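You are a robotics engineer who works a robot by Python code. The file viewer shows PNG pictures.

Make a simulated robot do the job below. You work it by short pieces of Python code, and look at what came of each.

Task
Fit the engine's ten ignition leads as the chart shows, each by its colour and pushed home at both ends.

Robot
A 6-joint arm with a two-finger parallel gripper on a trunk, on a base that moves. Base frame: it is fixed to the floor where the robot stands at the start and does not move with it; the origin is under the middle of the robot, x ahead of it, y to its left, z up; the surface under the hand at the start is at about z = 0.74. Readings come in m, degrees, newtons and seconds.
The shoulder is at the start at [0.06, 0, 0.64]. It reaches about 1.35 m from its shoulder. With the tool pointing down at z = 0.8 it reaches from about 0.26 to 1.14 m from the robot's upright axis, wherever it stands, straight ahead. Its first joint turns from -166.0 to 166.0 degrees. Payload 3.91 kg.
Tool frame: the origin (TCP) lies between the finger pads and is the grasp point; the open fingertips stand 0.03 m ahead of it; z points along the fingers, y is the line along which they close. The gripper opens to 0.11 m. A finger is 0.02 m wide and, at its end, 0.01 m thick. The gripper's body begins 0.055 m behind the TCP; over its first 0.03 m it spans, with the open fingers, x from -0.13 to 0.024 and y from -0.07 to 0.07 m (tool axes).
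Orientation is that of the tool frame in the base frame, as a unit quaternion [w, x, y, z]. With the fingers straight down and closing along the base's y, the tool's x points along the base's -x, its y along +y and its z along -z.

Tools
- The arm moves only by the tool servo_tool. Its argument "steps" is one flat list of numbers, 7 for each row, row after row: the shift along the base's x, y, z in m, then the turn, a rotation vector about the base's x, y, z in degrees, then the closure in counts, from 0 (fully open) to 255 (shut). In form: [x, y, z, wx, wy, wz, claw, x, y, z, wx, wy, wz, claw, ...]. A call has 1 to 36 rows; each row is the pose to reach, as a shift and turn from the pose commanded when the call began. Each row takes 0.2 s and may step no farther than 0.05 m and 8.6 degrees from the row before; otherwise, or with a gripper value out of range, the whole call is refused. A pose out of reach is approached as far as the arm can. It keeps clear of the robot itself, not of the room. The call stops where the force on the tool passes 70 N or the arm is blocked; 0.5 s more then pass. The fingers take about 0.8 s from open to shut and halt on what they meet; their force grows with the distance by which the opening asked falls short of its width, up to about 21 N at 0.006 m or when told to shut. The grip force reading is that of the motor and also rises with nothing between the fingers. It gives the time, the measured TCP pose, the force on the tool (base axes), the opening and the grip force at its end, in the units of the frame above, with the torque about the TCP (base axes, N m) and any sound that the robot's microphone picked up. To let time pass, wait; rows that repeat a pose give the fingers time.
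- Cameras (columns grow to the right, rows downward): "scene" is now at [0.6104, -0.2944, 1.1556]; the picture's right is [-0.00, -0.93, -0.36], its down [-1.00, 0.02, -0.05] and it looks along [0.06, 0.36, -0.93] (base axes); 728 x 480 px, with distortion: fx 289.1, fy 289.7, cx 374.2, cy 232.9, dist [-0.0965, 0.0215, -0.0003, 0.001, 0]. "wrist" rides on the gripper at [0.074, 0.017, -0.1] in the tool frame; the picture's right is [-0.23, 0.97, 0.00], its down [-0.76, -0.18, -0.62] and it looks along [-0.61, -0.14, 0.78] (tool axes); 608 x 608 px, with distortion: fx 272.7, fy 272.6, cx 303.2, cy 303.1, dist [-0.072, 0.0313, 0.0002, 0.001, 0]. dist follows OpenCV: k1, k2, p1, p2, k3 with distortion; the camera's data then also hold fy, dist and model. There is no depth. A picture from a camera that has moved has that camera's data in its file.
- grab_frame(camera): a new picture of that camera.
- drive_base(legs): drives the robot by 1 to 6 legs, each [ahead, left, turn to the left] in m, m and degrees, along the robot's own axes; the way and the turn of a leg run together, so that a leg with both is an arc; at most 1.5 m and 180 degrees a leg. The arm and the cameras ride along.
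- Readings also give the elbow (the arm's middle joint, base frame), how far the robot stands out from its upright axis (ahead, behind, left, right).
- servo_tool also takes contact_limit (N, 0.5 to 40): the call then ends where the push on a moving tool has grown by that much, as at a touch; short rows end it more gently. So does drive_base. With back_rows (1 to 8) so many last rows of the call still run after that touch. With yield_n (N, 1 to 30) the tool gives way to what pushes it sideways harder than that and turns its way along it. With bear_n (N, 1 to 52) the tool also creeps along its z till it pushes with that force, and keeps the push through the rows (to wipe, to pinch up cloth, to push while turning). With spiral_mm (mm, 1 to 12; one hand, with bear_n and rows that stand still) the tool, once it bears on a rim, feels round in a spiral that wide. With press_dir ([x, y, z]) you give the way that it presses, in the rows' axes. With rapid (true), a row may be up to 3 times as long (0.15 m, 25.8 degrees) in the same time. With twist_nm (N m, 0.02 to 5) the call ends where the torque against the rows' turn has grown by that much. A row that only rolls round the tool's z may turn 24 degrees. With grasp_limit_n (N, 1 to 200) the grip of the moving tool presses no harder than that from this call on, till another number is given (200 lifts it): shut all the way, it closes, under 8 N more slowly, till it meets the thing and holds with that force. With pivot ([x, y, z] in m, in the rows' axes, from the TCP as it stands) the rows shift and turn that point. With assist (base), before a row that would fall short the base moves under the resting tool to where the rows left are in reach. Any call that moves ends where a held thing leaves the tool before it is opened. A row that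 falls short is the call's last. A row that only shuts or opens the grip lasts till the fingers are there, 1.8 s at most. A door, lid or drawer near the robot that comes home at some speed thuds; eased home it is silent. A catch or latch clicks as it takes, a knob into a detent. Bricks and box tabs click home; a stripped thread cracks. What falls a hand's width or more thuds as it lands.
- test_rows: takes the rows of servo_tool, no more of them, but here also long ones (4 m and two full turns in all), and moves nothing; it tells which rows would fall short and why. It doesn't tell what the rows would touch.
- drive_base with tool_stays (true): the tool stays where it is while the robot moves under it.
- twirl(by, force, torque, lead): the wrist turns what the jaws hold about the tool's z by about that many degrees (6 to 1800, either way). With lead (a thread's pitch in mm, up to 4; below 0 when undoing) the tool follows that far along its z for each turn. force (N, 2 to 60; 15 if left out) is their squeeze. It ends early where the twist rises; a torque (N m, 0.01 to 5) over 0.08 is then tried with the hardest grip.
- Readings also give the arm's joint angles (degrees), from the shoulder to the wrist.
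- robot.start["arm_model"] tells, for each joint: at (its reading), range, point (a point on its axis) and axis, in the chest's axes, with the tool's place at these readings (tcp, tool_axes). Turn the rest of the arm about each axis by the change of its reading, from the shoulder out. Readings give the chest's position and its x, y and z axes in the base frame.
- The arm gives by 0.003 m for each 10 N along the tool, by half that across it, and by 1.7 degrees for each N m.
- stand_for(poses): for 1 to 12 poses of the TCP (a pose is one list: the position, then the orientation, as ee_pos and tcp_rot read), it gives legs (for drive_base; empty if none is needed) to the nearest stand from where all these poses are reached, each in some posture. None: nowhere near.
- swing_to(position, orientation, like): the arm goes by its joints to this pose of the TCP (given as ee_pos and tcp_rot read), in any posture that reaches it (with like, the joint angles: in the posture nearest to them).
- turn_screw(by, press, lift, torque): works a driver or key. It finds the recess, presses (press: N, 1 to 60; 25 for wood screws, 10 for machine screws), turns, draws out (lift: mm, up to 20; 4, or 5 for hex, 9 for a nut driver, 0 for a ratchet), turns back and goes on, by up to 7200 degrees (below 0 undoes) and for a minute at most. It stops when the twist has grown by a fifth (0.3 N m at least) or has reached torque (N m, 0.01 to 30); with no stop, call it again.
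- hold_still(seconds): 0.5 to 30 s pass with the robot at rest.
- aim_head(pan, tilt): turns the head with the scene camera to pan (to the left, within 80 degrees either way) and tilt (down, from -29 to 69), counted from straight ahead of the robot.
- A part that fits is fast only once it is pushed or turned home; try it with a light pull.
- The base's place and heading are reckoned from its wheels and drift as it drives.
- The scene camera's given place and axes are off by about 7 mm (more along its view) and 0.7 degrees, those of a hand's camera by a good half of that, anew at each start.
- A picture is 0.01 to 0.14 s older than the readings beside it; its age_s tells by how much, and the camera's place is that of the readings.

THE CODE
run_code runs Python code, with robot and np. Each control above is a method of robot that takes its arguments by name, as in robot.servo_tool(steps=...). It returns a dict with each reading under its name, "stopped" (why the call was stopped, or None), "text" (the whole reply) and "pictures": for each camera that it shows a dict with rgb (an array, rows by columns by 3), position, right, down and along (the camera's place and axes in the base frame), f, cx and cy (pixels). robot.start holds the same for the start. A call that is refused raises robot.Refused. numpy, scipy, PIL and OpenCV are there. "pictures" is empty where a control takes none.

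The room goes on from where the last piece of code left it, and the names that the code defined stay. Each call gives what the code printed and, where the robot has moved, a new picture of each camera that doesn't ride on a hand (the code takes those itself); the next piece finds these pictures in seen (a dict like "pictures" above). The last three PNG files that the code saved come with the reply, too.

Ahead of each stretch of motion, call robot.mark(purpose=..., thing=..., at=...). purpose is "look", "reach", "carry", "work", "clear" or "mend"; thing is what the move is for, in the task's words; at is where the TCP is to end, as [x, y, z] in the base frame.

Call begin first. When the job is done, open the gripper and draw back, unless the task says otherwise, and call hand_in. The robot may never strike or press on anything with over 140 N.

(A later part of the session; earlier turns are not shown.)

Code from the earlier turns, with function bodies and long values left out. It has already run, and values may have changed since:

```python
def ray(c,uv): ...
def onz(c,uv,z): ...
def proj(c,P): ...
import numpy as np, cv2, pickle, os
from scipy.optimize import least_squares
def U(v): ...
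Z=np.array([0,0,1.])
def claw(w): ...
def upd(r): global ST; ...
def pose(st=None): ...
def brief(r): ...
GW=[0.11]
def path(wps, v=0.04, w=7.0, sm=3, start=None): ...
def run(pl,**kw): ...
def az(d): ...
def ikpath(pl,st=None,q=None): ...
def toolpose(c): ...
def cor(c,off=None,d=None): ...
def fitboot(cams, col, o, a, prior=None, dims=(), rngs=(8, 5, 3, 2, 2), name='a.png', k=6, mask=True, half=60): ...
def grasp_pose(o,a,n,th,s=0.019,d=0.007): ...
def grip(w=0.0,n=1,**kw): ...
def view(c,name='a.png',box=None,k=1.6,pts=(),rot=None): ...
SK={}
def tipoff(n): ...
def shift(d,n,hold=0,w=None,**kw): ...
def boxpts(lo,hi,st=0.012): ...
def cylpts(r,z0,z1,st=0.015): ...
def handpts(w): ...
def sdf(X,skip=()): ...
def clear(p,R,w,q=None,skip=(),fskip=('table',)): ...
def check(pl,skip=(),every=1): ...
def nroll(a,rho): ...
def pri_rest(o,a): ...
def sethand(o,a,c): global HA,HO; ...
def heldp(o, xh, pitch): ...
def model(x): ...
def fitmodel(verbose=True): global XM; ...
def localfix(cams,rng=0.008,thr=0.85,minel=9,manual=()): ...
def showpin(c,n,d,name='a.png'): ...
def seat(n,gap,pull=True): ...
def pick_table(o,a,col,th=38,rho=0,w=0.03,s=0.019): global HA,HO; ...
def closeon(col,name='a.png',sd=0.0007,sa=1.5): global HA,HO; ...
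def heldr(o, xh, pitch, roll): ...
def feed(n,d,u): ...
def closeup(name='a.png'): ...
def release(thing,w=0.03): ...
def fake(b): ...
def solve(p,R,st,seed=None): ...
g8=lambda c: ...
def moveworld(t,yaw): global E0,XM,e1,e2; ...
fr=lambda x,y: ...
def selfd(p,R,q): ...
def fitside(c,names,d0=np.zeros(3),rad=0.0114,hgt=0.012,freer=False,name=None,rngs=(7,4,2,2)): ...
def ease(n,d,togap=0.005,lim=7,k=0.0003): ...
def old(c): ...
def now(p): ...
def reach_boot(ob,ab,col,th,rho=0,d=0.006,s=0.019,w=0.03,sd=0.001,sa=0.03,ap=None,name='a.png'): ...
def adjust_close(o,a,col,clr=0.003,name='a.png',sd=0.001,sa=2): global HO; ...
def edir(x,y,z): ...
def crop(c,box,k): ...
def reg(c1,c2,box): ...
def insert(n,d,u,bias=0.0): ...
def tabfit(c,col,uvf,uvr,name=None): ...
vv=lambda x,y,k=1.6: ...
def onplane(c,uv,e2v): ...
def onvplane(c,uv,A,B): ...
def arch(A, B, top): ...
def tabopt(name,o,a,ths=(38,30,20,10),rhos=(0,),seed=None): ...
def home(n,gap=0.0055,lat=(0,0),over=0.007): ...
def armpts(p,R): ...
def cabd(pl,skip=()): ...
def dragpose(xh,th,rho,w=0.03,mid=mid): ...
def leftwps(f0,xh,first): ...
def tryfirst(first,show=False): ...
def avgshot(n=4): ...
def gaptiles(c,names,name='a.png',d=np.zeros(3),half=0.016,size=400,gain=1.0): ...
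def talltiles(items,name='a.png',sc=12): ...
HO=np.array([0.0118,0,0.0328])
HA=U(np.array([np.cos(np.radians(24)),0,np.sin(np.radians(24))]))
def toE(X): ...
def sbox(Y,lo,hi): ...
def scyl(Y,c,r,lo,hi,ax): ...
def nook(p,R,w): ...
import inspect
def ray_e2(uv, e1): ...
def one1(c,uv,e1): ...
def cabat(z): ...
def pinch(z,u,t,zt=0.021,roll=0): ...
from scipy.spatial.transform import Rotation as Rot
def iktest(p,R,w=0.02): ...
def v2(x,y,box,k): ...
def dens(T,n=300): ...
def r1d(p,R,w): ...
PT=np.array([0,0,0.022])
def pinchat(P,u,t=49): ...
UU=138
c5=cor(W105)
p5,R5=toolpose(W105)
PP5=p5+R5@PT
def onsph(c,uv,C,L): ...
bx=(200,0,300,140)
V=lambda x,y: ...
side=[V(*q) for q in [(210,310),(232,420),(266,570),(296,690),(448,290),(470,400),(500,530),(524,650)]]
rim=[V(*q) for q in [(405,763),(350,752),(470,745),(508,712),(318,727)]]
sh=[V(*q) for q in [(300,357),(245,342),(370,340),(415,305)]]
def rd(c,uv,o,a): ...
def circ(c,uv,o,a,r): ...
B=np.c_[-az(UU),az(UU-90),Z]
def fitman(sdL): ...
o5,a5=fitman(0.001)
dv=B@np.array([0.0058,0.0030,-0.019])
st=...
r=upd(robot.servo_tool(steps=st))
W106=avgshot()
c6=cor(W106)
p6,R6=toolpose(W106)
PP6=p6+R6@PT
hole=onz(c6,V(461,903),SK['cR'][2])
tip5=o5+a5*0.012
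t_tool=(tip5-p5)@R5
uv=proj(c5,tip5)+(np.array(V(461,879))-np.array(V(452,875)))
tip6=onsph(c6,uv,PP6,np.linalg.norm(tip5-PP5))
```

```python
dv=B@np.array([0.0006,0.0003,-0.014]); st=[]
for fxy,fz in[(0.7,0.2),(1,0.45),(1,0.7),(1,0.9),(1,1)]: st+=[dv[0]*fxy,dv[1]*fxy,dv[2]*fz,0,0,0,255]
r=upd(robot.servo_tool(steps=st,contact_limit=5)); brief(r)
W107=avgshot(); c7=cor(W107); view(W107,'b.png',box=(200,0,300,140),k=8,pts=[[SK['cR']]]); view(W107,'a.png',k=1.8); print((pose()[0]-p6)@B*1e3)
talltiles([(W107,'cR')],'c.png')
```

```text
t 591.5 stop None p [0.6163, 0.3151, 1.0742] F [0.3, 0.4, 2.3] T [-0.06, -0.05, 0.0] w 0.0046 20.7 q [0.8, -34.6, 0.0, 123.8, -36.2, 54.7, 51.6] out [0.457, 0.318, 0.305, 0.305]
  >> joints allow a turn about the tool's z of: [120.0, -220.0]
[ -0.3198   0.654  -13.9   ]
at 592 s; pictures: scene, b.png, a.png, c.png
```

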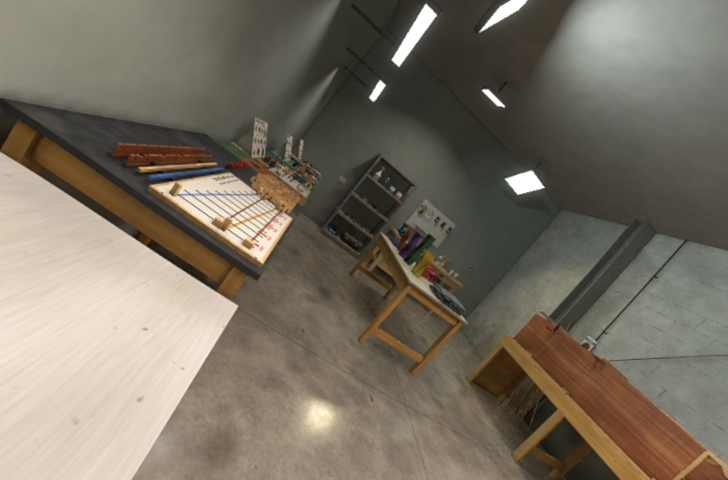

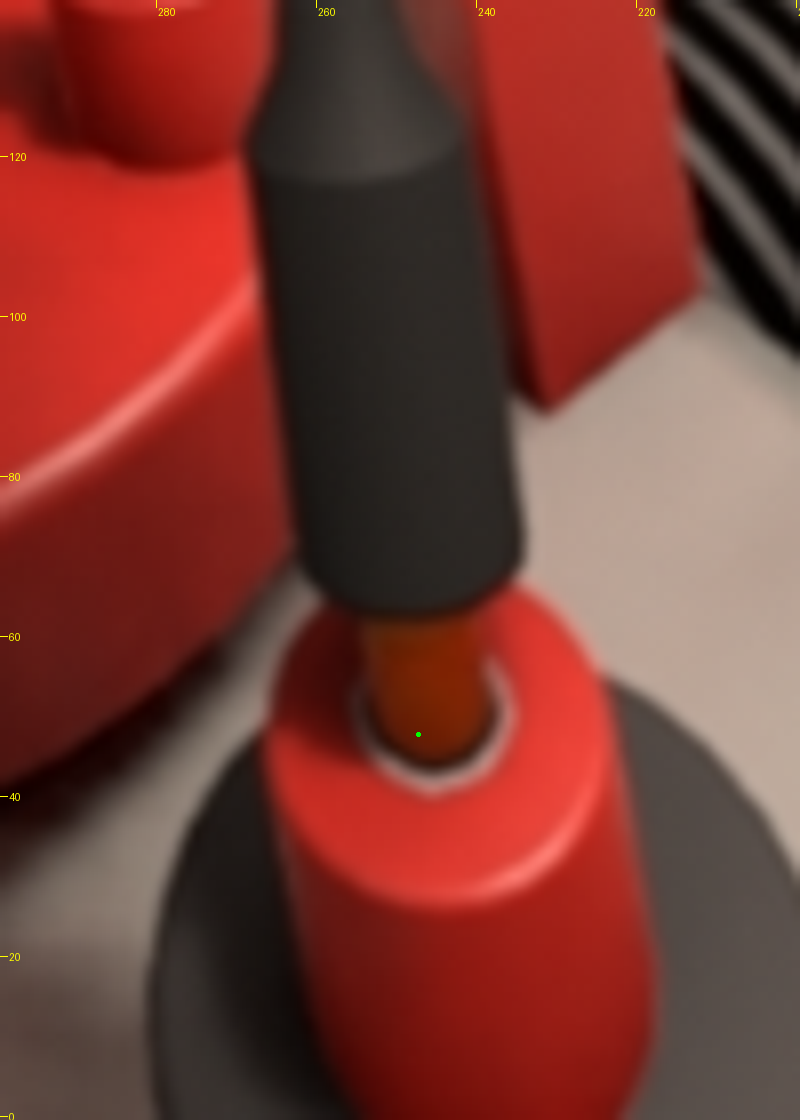

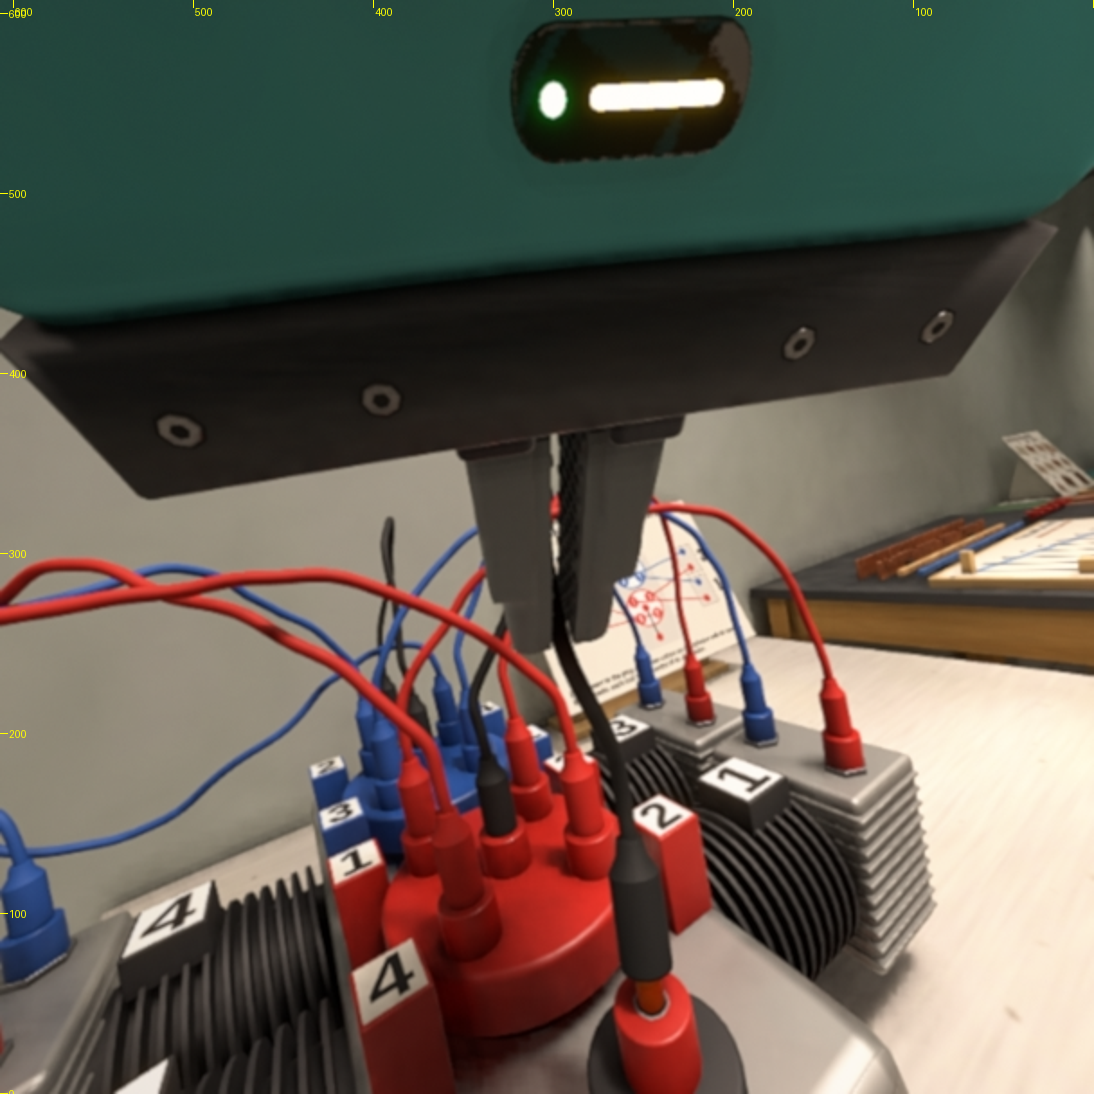

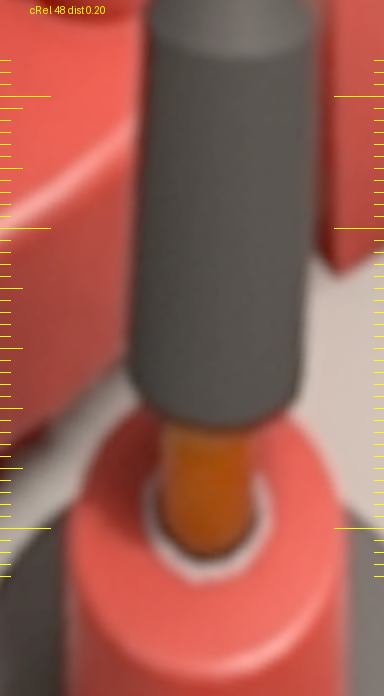

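```python
p7,R7=toolpose(W107); PP7=p7+R7@PT
def fit2(c,side,rim,sh,extra,x0):
    def res(x):
        o=SK['cR']+B@x[:3]; a=U(B@np.array([x[3],x[4],-1])); r=0.008
        return np.r_[[(rd(c,u,o,a)-r)/0.0002 for u in side],[circ(c,u,o,a,r)/0.0004 for u in rim],[circ(c,u,o-a*0.025,a,r)/0.0004 for u in sh],extra(o,a)]
    s=least_squares(res,x0,x_scale=0.001); o=SK['cR']+B@s.x[:3]; a=U(B@np.array([s.x[3],s.x[4],-1]))
    print('face',np.round(s.x[:3]*1e3,1),'tip',np.round((o+a*0.012-SK['cR'])@B*1e3,1),'lean',np.round(np.degrees(np.arctan(s.x[3:])),1),np.round(s.fun,1)); return o,a
hole7=onz(c7,V(433,712),SK['cR'][2]); print((hole7-SK['cR'])@B*1e3)
side=[V(*q) for q in [(249,180),(263,300),(280,430),(297,545),(470,160),(490,290),(508,420),(524,530)]]
rim=[V(*q) for q in [(415,618),(350,608),(475,606),(512,578),(312,580)]]
sh=[V(*q) for q in [(345,184),(280,176),(410,172),(450,150)]]
o7,a7=fit2(c7,side,rim,sh,lambda o,a:[],[0.004,0,0.01,-0.4,0])
o7,a7=fit2(c7,side,rim,sh,lambda o,a:((o+a*0.009-hole7)@B)[:2]/0.0007,[0.004,0,0.01,-0.4,0])
print('pinch',(PP7-SK['cR'])@B*1e3,'L',np.linalg.norm(o7+a7*0.012-PP7))
side6=[V(*q) for q in [(217,310),(241,420),(274,570),(302,690),(448,290),(474,400),(505,530),(533,640)]]
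rim6=[V(*q) for q in [(415,762),(355,752),(478,744),(516,710),(322,725)]]
sh6=[V(*q) for q in [(305,355),(250,342),(375,337),(420,303)]]
fit2(c6,side6,rim6,sh6,lambda o,a:[],[0.004,0,0.015,-0.1,0]); 
view(W107,'a.png',box=(200,100,340,290),k=6)
```

```text
[ 1.0412 -1.431   0.    ]
face [ 6.  -2.9  6.5] tip [ 1.6 -1.5 -4.6] lean [-21.3   7.2] [-0.7 -0.2 -0.2 -1.  -0.1 -0.1 -0.8 -1.1  1.2  0.1  0.9 -0.6 -1.3  0.7 -1.  -0.3 -1.6]
face [ 5.  -2.8  7.6] tip [ 0.8 -1.4 -3.6] lean [-20.5   7. ] [-1.  -0.5 -0.6 -1.3 -0.5 -0.4 -1.1 -1.4  0.8 -0.1  0.6 -0.8 -1.4  0.9 -0.7 -0.  -1.4  1.1 -0.4]
pinch [  5.1235   3.993  122.8183] L 0.12658634633517987
face [ 4.1 -1.8 14.1] tip [ 1.5 -2.   2.4] lean [-12.8  -0.7] [-0.4 -0.   0.4  0.1 -0.  -0.2 -0.3  0.2  0.1 -0.1  0.3  0.1 -0.6  0.6 -0.5  0.1 -0.7]
at 592 s; pictures: a.png
```

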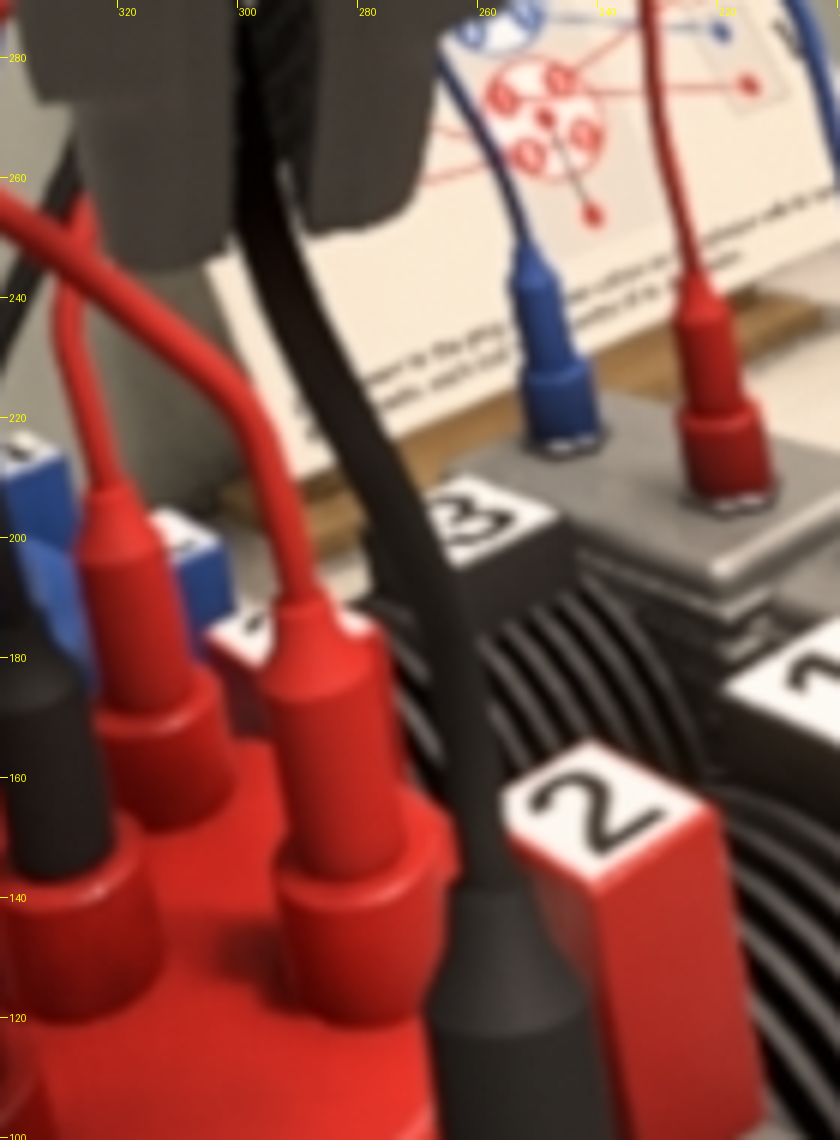

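```python
tip7=o7+a7*0.012; ax=U(np.cross(Z,az(UU)))   # tips the top toward az(UU)
Rr=Rot.from_rotvec(ax*np.radians(10)).as_matrix(); p,R=pose()
pn=tip7+Rr@(p-tip7)+az(UU)*0.007+Z*0.0025; Rn=Rr@R
print('pinch',(pn+Rn@PT-SK['cR'])@B*1e3,'L',np.linalg.norm(pn+Rn@PT-tip7),'t',np.degrees(np.arccos(-Rn[2,2])))
pl=[]
for f in (0.12,0.35,0.62,0.85,1):
    Rf=Rot.from_rotvec(ax*np.radians(10*f)).as_matrix(); pl.append((tip7+Rf@(p-tip7)+az(UU)*0.007*f+Z*0.0025*min(1,1.5*f),Rf@R,0))
check(pl); print(selfd(*pl[-1][:2],ikpath(pl)[-1,:6]))
r=run(pl)
W108=avgshot(); c8=cor(W108); view(W108,'b.png',box=(200,0,300,140),k=8,pts=[[SK['cR']]]); view(W108,'a.png',k=1.8); talltiles([(W108,'cR')],'c.png')
```

```text
pinch [-23.8863   3.9955 124.1567] L 0.13021143611838126 t 59.42611972105181
rows 5 clear {'body': (0.1578, 'R4', 0), 'wrist': (0.2136, 'cR', 0), 'cam': (0.1696, 'cR', 0), 'head': (0.2105, 'R4', 0), 'fing': (0.0801, 'R4', 0), 'arm': (0.2372, 'table', 0)} | joint room [156.0, 45.0, 18.0, 112.0, 60.0, 106.0] ikerr 0.0000 max step 4.0 q end [-8.0, -39.0, 129.0, -52.0, 55.0, 66.0]
0.057
t 594.0 stop None p [0.5935, 0.3362, 1.0706] F [0.4, 0.7, 1.6] T [-0.03, -0.02, 0.01] w 0.0046 21.1 q [-8.6, -38.7, 0.0, 128.8, -52.0, 56.0, 66.8] out [0.435, 0.359, 0.305, 0.305]
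  >> joints allow a turn about the tool's z of: [100.0, -230.0]
at 594 s; pictures: scene, b.png, a.png, c.png
```

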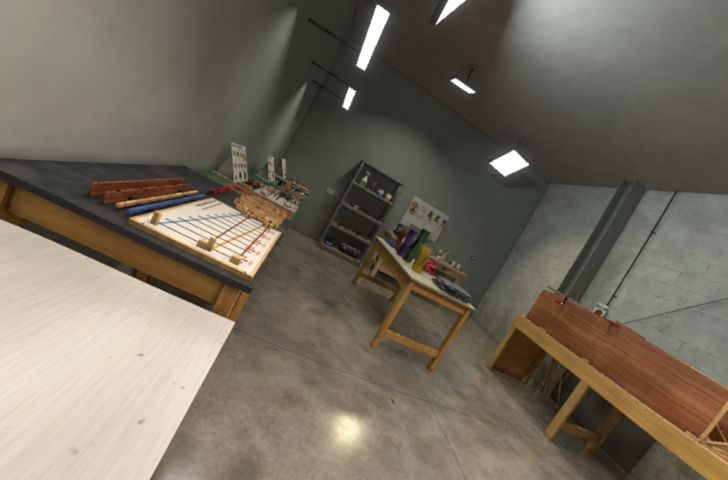

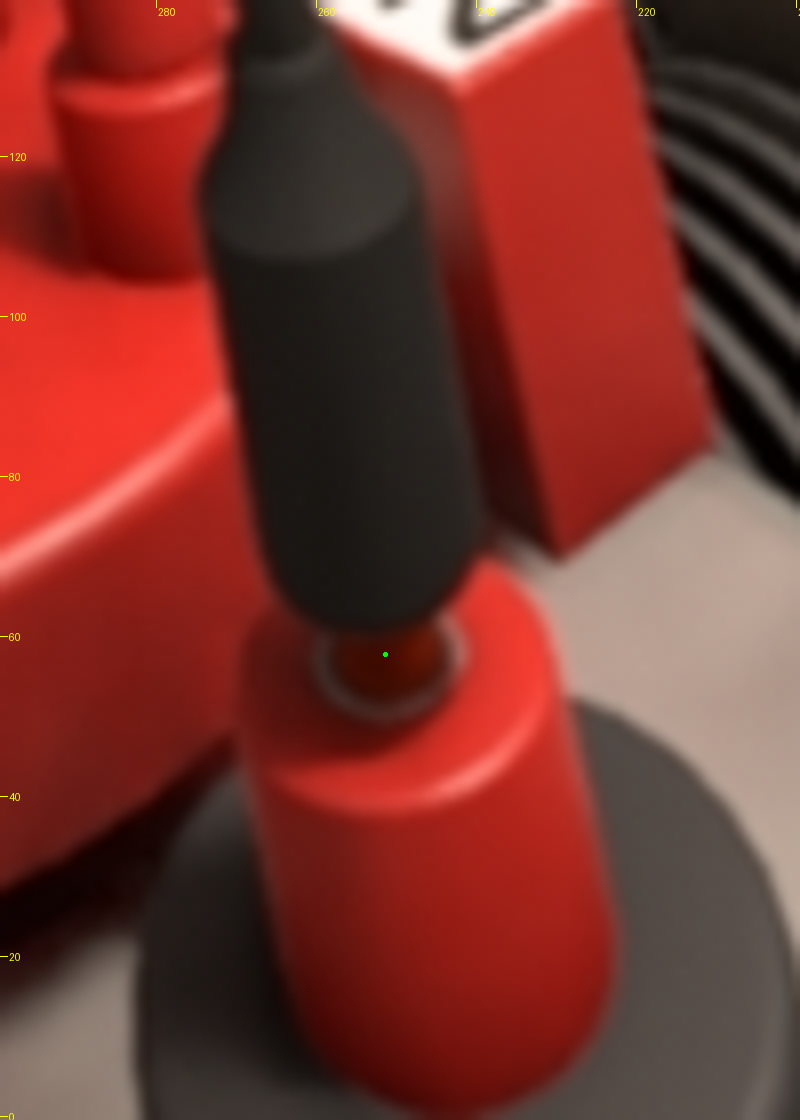

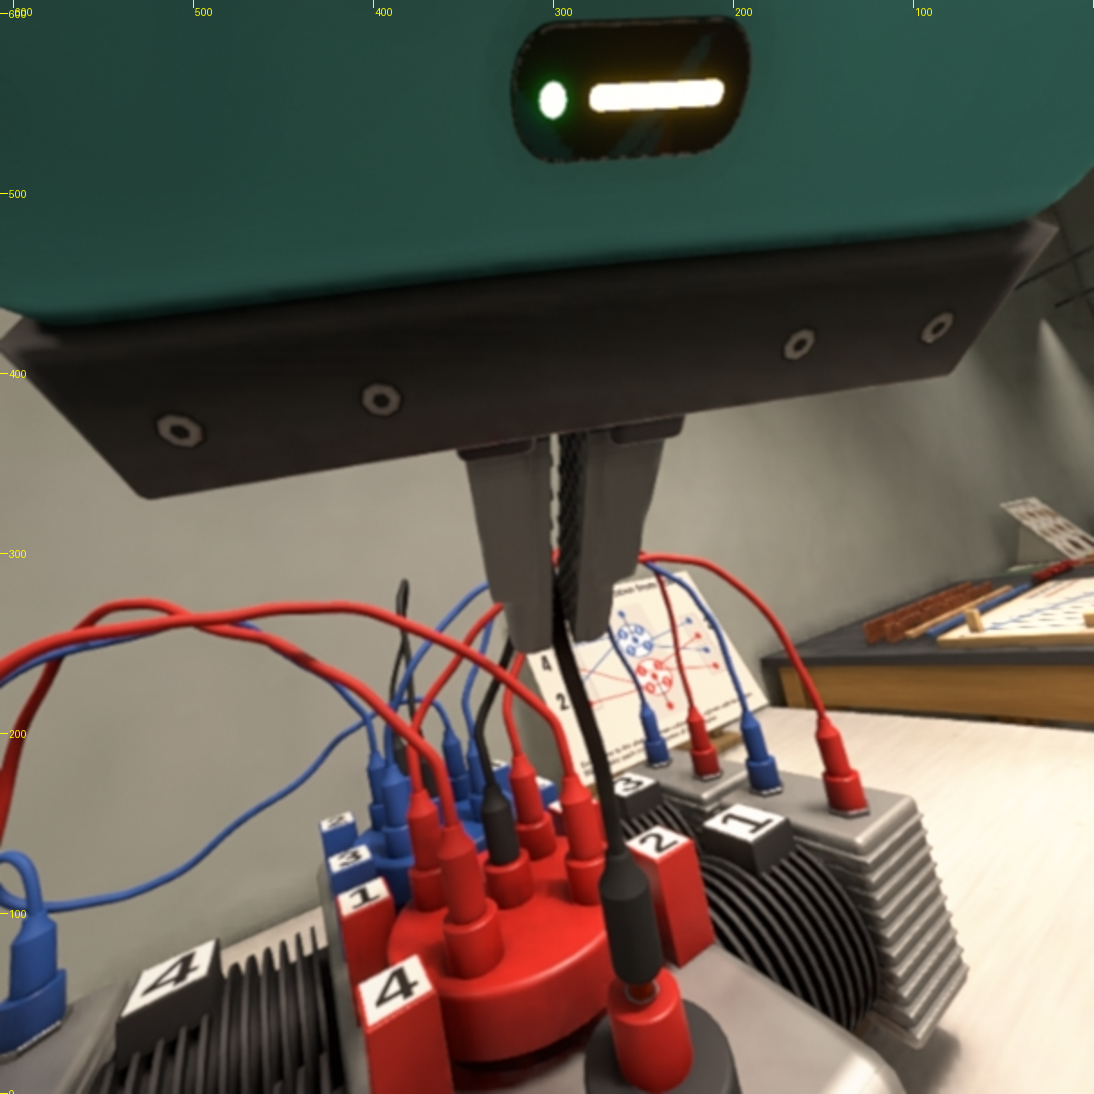

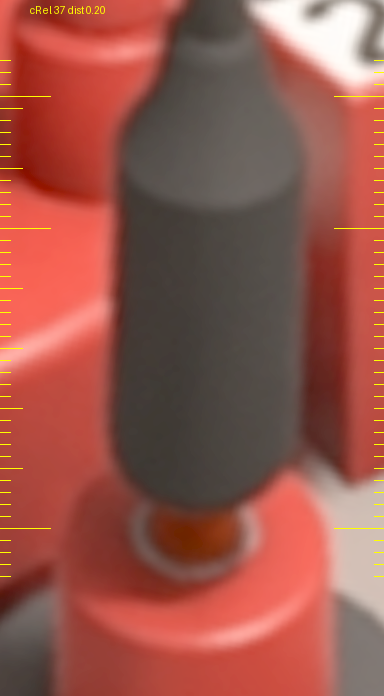

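```python
p8,R8=toolpose(W108); PP8=p8+R8@PT
hole8=onz(c8,V(391,657),SK['cR'][2]); print((hole8-SK['cR'])@B*1e3)
side=[V(*q) for q in [(203,230),(220,330),(240,440),(260,550),(423,190),(443,290),(462,400),(481,500)]]
rim=[V(*q) for q in [(365,633),(310,620),(425,617),(463,582),(280,592)]]
sh=[V(*q) for q in [(295,260),(235,246),(360,243),(400,215)]]
fit2(c8,side,rim,sh,lambda o,a:[],[0.0,0,0.007,-0.1,0])
o8,a8=fit2(c8,side,rim,sh,lambda o,a:((o+a*0.009-hole8)@B)[:2]/0.0005,[0.0,0,0.007,-0.1,0])
print('pinch',(PP8-SK['cR'])@B*1e3,'L',np.linalg.norm(o8+a8*0.012-PP8))
```

```text
[-0.3484 -0.258   0.    ]
face [ 2.1 -1.1  6.2] tip [ 2.7 -0.8 -5.8] lean [2.8 1.4] [-0.4  0.   0.   0.  -0.2  0.4 -0.1  0.1  0.6  0.5 -0.  -0.9 -0.4  0.6 -0.2 -0.2 -0.5]
face [-0.6 -0.7  8.3] tip [ 0.3 -0.5 -3.7] lean [3.9 1.2] [-1.1 -0.7 -0.7 -0.7 -1.  -0.4 -0.8 -0.5  0.4  0.3 -0.2 -1.  -0.5  0.7 -0.  -0.1 -0.3  0.8 -0.5]
pinch [-23.7183   4.2747 122.3149] L 0.12834761652988597
at 594 s; pictures: none, as the robot has not moved
```

```python
robot.mark(purpose='reach',thing='boot of the black lead, standing loose in the red coil',at=grasp_pose(SK['cR']+Z*0.007,-Z,az(UU),36,d=0.006)[0].tolist())
dv=-az(UU)*0.005+Z*0.0032
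r=upd(robot.servo_tool(steps=[*(dv*0.6),0,0,0,255,*dv,0,0,0,255,*dv,0,0,0,claw(0.006),*dv,0,0,0,claw(0.012),*dv,0,0,0,claw(0.018)])); GW[0]=0.018; brief(r)
W109=avgshot(); c9=cor(W109); view(W109,'b.png',box=(200,0,300,140),k=8,pts=[[SK['cR']]]); view(W109,'a.png',k=1.8); talltiles([(W109,'cR')],'c.png')
```

```text
t 595.5 stop None p [0.598, 0.3315, 1.074] F [1.2, 0.3, -0.1] T [-0.04, -0.02, -0.01] w 0.018 0.1 q [-7.5, -38.3, 0.0, 128.3, -51.2, 55.2, 65.7] out [0.443, 0.355, 0.305, 0.305]
  >> mean force: [-0.05, -0.33, -0.3] | joints allow a turn about the tool's z of: [100.0, -230.0]
at 596 s; pictures: scene, b.png, a.png, c.png
```

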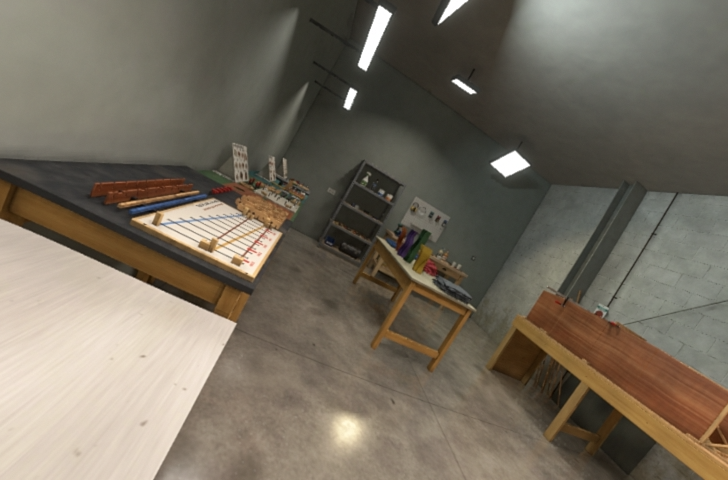

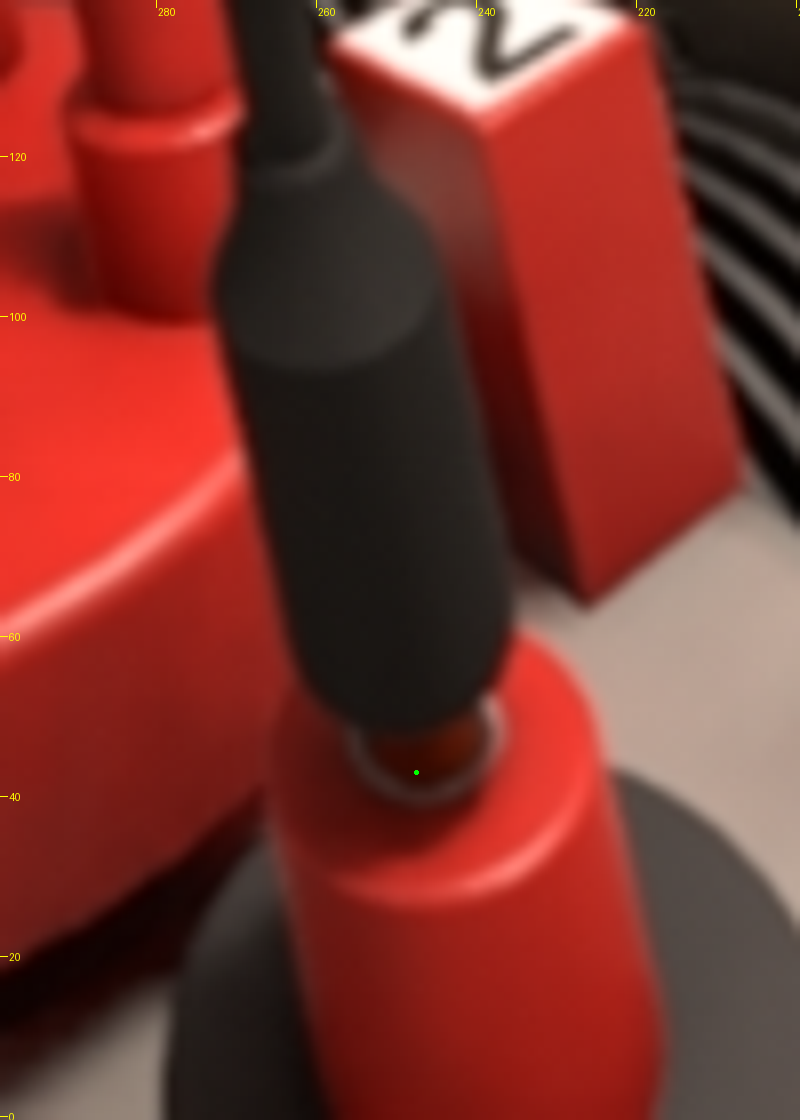

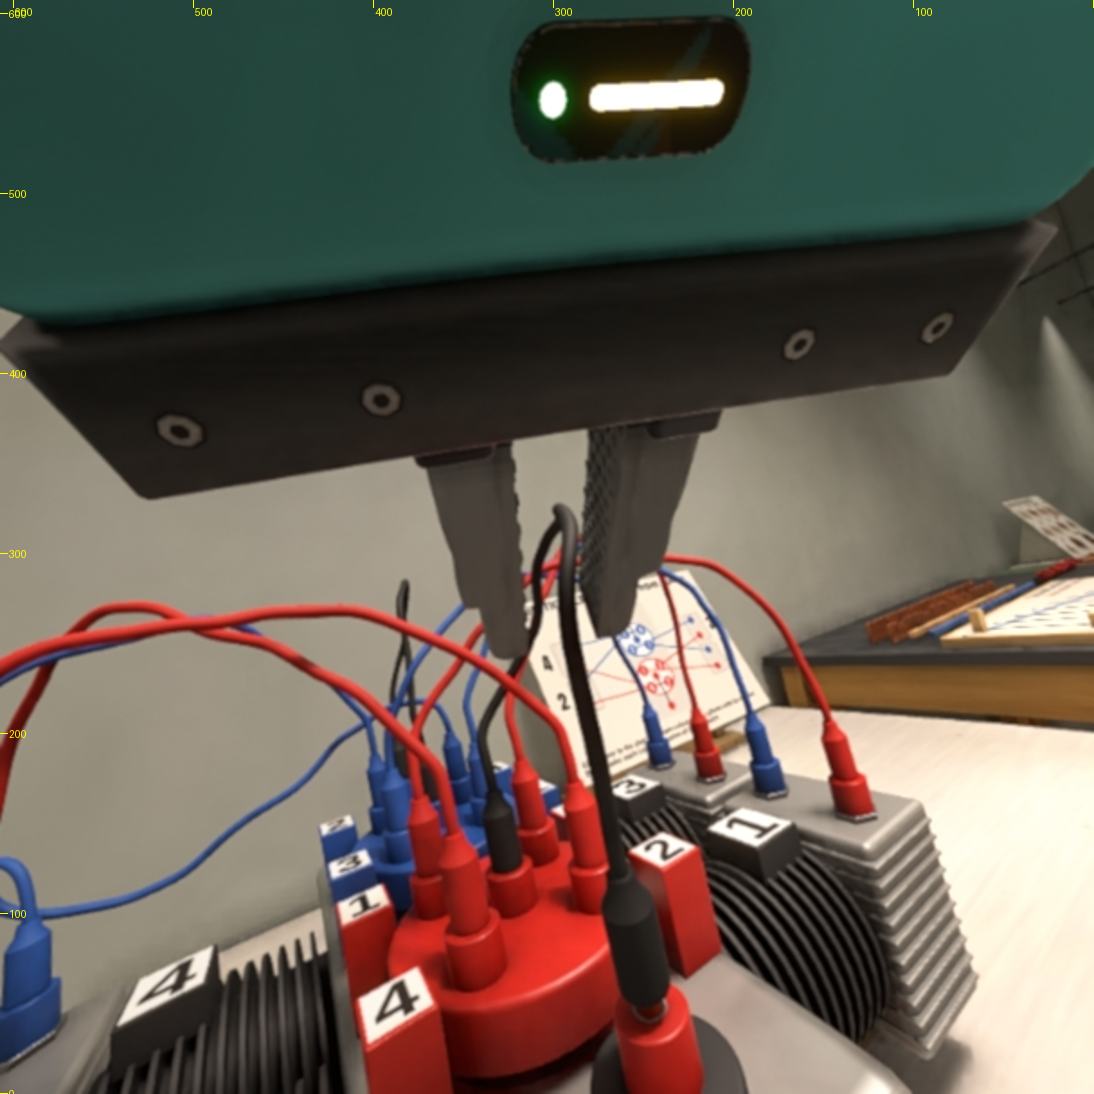

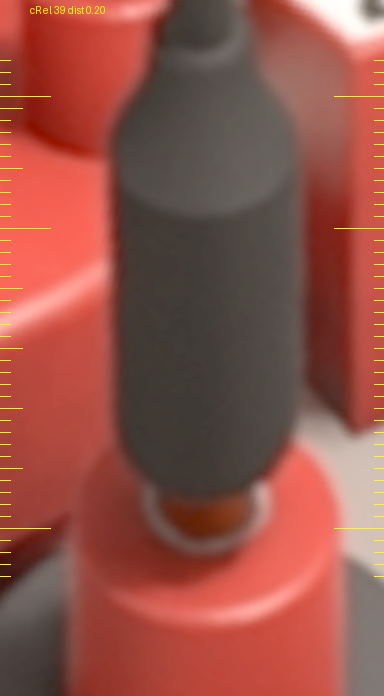

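```python
hole9=onz(c9,V(427,740),SK['cR'][2]); print((hole9-SK['cR'])@B*1e3)
side=[V(*q) for q in [(216,330),(240,440),(264,550),(290,650),(445,280),(468,390),(492,500),(512,600)]]
rim=[V(*q) for q in [(405,735),(350,724),(460,716),(497,675),(315,695)]]
sh=[V(*q) for q in [(310,371),(250,355),(380,350),(420,315)]]
fit2(c9,side,rim,sh,lambda o,a:[],[0.0,0,0.007,0.1,0])
o9,a9=fit2(c9,side,rim,sh,lambda o,a:((o+a*0.009-hole9)@B)[:2]/0.0005,[0.0,0,0.007,0.1,0])
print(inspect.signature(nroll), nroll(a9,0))
n9=U(az(UU)-a9*(az(UU)@a9))
for th in (30,35,40):
    pg,Rg=grasp_pose(o9,a9,n9,th,d=0.006); q=iktest(pg,Rg); print(th,'t',np.degrees(np.arccos(-Rg[2,2])).round(1),np.round((pg-SK['cR'])@B*1e3,1),np.round(q),selfd(pg,Rg,q[:6]),nook(pg,Rg,0.03))
print(np.round((pose()[0]-SK['cR'])@B*1e3,1))
```

```text
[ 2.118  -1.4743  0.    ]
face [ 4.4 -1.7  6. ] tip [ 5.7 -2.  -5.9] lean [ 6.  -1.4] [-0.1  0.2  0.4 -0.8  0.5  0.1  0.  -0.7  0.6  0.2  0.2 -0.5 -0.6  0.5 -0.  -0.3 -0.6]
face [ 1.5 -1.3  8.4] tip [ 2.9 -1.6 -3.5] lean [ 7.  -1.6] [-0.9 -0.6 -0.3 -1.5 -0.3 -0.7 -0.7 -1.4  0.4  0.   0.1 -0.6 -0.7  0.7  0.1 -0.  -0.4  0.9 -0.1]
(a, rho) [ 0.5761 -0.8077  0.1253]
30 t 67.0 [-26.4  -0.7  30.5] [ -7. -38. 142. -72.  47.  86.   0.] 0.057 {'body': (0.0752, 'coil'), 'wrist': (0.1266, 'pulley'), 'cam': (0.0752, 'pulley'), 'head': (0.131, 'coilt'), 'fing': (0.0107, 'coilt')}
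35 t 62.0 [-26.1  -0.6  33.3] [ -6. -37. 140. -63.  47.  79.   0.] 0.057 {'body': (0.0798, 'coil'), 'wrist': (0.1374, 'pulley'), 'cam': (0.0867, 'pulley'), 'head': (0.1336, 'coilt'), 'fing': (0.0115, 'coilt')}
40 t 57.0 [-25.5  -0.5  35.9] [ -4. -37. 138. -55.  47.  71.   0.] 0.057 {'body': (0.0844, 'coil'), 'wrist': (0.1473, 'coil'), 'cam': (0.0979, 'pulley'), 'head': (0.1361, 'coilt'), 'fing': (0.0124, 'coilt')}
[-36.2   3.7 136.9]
at 596 s; pictures: none, as the robot has not moved
```

```python
ob=SK['cR']+B@np.array([0.0003,-0.0005,0.0075]); ab=a9
pg,Rg=grasp_pose(ob,ab,n9,38,d=0.006); p,R=pose()
pl=path([(p+(pg-p)*0.2,Rg,0.03,0.012),(pg+Z*0.02+az(UU)*0.003,Rg,0.03,0.022),(pg,Rg,0.03,0.007)],v=0.02,sm=2); print(len(pl)); check(pl); cabd(pl,skip=('Rc',))
r=run(pl)
W110=avgshot(); c10=cor(W110); view(W110,'a.png',k=1.8); bx2=(230,150,370,320); view(W110,'b.png',box=bx2,k=6,pts=[[SK['cR'],ob,ob-ab*0.025,ob-ab*0.036]]); talltiles([(W110,'cR')],'c.png')
```

```text
9
rows 9 clear {'body': (0.0801, 'cR', 8), 'wrist': (0.1437, 'pulley', 8), 'cam': (0.0935, 'pulley', 8), 'head': (0.1321, 'cR', 8), 'fing': (0.0099, 'cR', 8), 'arm': (0.1764, 'cR', 8)} | joint room [157.0, 46.0, 8.0, 106.0, 61.0, 97.0] ikerr 0.0001 max step 2.0 q end [-5.0, -37.0, 139.0, -58.0, 47.0, 75.0]
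cables {'R4': (0.063, 'fing', 6)}
t 598.5 stop None p [0.6017, 0.3226, 0.9705] F [0.0, -0.6, -0.1] T [0.02, 0.0, 0.01] w 0.0298 0.1 q [-5.5, -37.5, 0.0, 138.9, -58.6, 47.8, 75.2] out [0.451, 0.347, 0.305, 0.305]
  >> joints allow a turn about the tool's z of: [90.0, -240.0]
at 598 s; pictures: scene, a.png, b.png, c.png
```

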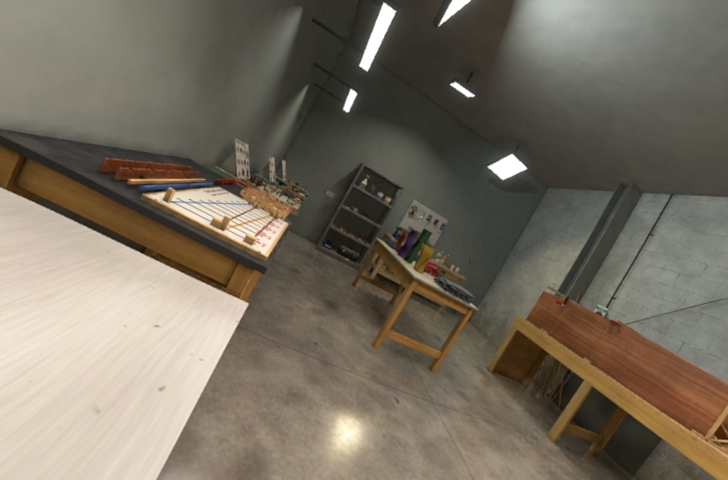

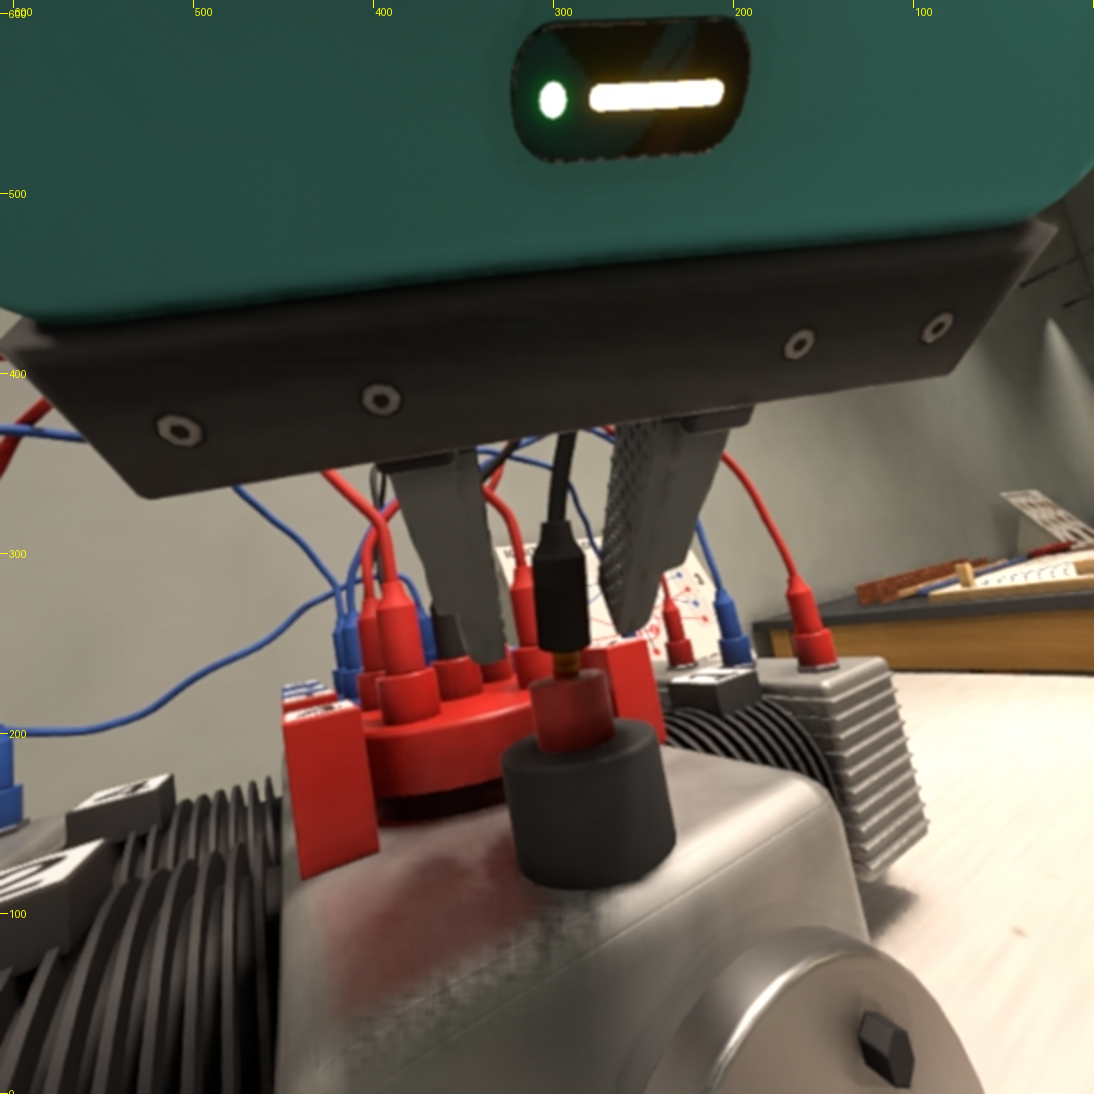

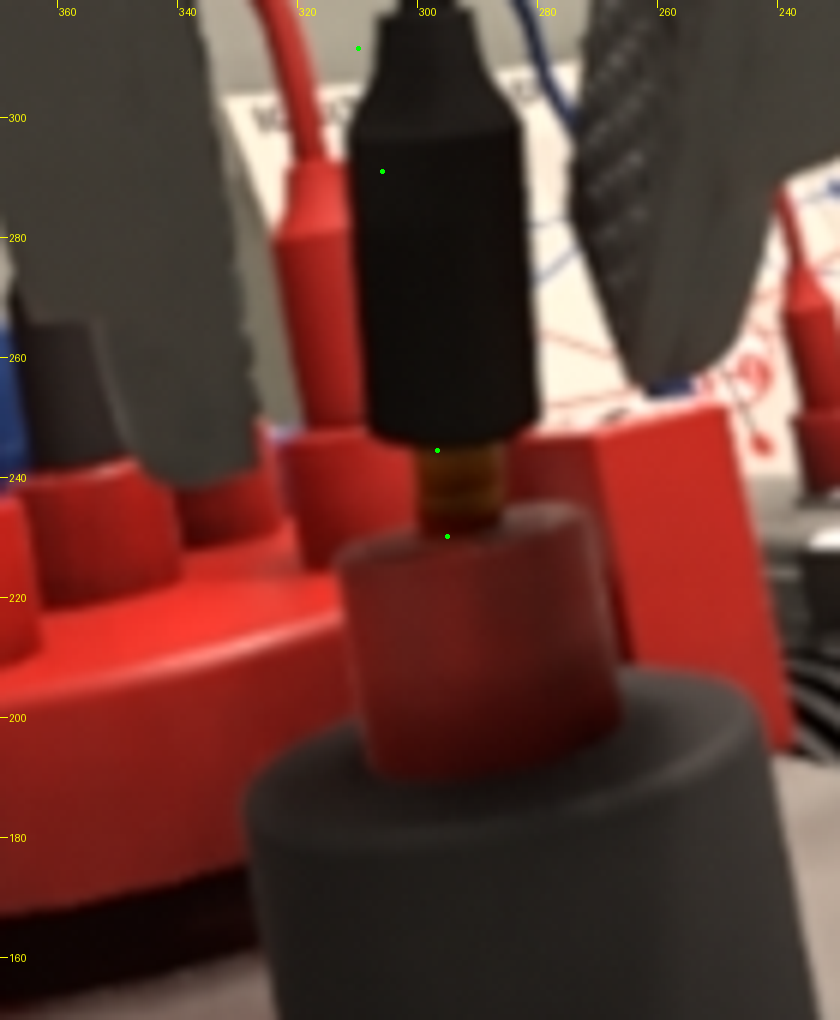

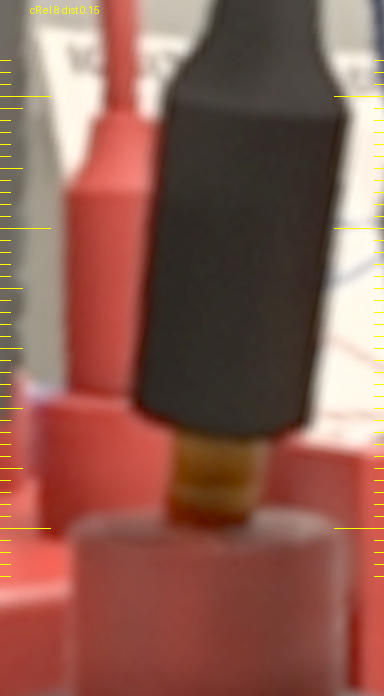

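```python
V=lambda x,y:v2(x,y,bx2,6)
side=[V(*q) for q in [(349,150),(354,230),(361,320),(367,410),(523,140),(529,230),(536,320),(541,400)]]
tw=(np.array(V(336,560))+np.array(V(590,512)))/2
hole10=onvplane(c10,tw,SK['cR'],SK['cR']+B[:,1]); print('tower top seen minus model',(hole10-SK['cR'])@B*1e3)
def res(x):
    o=SK['cR']+B@x[:3]; a=U(B@np.array([x[3],x[4],-1]))
    cen=proj(c10,np.array([o,o-a*0.025]))
    return np.r_[[(rd(c10,u,o,a)-0.008)/0.0002 for u in side],(cen[0]-(np.array(V(367,423))+np.array(V(541,410)))/2)/0.7,(cen[1]-(np.array(V(348,130))+np.array(V(522,118)))/2)/1.0,(o+a*0.009-hole10)@B[:,0]/0.001,(x[3]-0.14)/0.06]
s=least_squares(res,[0,0,0.009,0.12,0.1],x_scale=0.001); o10=SK['cR']+B@s.x[:3]; a10=U(B@np.array([s.x[3],s.x[4],-1])); print(np.round(s.x[:3]*1e3,1),np.degrees(s.x[3:]),np.round(s.fun,1))
sethand(o10,a10,W110); p,R=pose(); print('socket in tool',(hole10-p)@R,'corner clearance',-(np.array([0.01,0,0.03])-HO)@HA,'front corner past axis',(np.array([-0.01,0,0.03])-HO)@np.array([-HA[2],0,HA[0]]))
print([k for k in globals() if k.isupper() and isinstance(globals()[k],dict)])
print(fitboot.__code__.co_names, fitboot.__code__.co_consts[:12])
```

```text
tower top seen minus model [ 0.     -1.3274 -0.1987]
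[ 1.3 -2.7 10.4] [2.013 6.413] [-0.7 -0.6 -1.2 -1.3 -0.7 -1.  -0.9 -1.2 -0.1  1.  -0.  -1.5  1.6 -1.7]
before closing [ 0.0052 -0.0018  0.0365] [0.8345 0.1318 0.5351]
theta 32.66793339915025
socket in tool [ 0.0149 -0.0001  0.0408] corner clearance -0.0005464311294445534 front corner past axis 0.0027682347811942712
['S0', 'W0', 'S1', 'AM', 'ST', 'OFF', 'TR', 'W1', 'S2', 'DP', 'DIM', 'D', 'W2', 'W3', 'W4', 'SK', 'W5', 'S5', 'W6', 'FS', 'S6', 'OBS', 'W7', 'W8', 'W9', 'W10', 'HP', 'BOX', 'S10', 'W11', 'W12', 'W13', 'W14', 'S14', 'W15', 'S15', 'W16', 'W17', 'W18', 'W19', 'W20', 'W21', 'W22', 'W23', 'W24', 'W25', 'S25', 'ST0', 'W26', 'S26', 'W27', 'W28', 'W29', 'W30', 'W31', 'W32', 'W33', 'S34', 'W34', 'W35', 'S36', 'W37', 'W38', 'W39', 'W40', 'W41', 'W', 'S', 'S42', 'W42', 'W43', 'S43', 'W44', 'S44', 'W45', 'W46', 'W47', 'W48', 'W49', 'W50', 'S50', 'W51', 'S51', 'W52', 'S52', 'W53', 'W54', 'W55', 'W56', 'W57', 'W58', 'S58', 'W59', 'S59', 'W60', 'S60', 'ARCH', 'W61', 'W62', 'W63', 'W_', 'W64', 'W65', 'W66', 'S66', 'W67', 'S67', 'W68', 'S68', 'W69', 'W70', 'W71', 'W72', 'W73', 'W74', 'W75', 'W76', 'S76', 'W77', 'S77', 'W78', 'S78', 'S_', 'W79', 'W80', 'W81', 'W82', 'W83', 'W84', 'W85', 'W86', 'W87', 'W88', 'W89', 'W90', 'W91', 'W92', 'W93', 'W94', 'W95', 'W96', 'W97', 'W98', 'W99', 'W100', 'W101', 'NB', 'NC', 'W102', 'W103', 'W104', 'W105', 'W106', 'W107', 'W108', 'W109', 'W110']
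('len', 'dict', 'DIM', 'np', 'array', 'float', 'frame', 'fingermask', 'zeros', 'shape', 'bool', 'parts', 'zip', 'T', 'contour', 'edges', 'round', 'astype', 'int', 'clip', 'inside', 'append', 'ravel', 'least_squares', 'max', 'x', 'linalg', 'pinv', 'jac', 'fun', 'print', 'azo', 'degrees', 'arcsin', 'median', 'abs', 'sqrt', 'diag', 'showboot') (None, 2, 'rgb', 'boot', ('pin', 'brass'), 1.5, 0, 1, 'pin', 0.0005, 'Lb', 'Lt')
at 598 s; pictures: none, as the robot has not moved
```

```python
dv=B@np.array([0.003,0,0.0037])
r=upd(robot.servo_tool(steps=[*(dv*0.7),0,0,0,claw(0.029),*dv,0,0,0,claw(0.026),*dv,0,0,0,claw(0.02)])); r=grip(0.0)
W111=avgshot(); c11=cor(W111); view(W111,'b.png',box=bx2,k=6,pts=[[SK['cR']]]); talltiles([(W111,'cR')],'c.png')
```

```text
t 600.1 stop None p [0.6042, 0.3211, 0.9745] F [-0.8, 0.7, -0.1] T [0.06, 0.01, 0.02] w 0.0151 20.9 q [-5.0, -37.3, 0.0, 138.3, -58.1, 47.4, 73.9] out [0.449, 0.345, 0.305, 0.305]
  >> mean force: [-0.19, 0.3, 0.01] | joints allow a turn about the tool's z of: [90.0, -240.0]
at 600 s; pictures: scene, b.png, c.png
```

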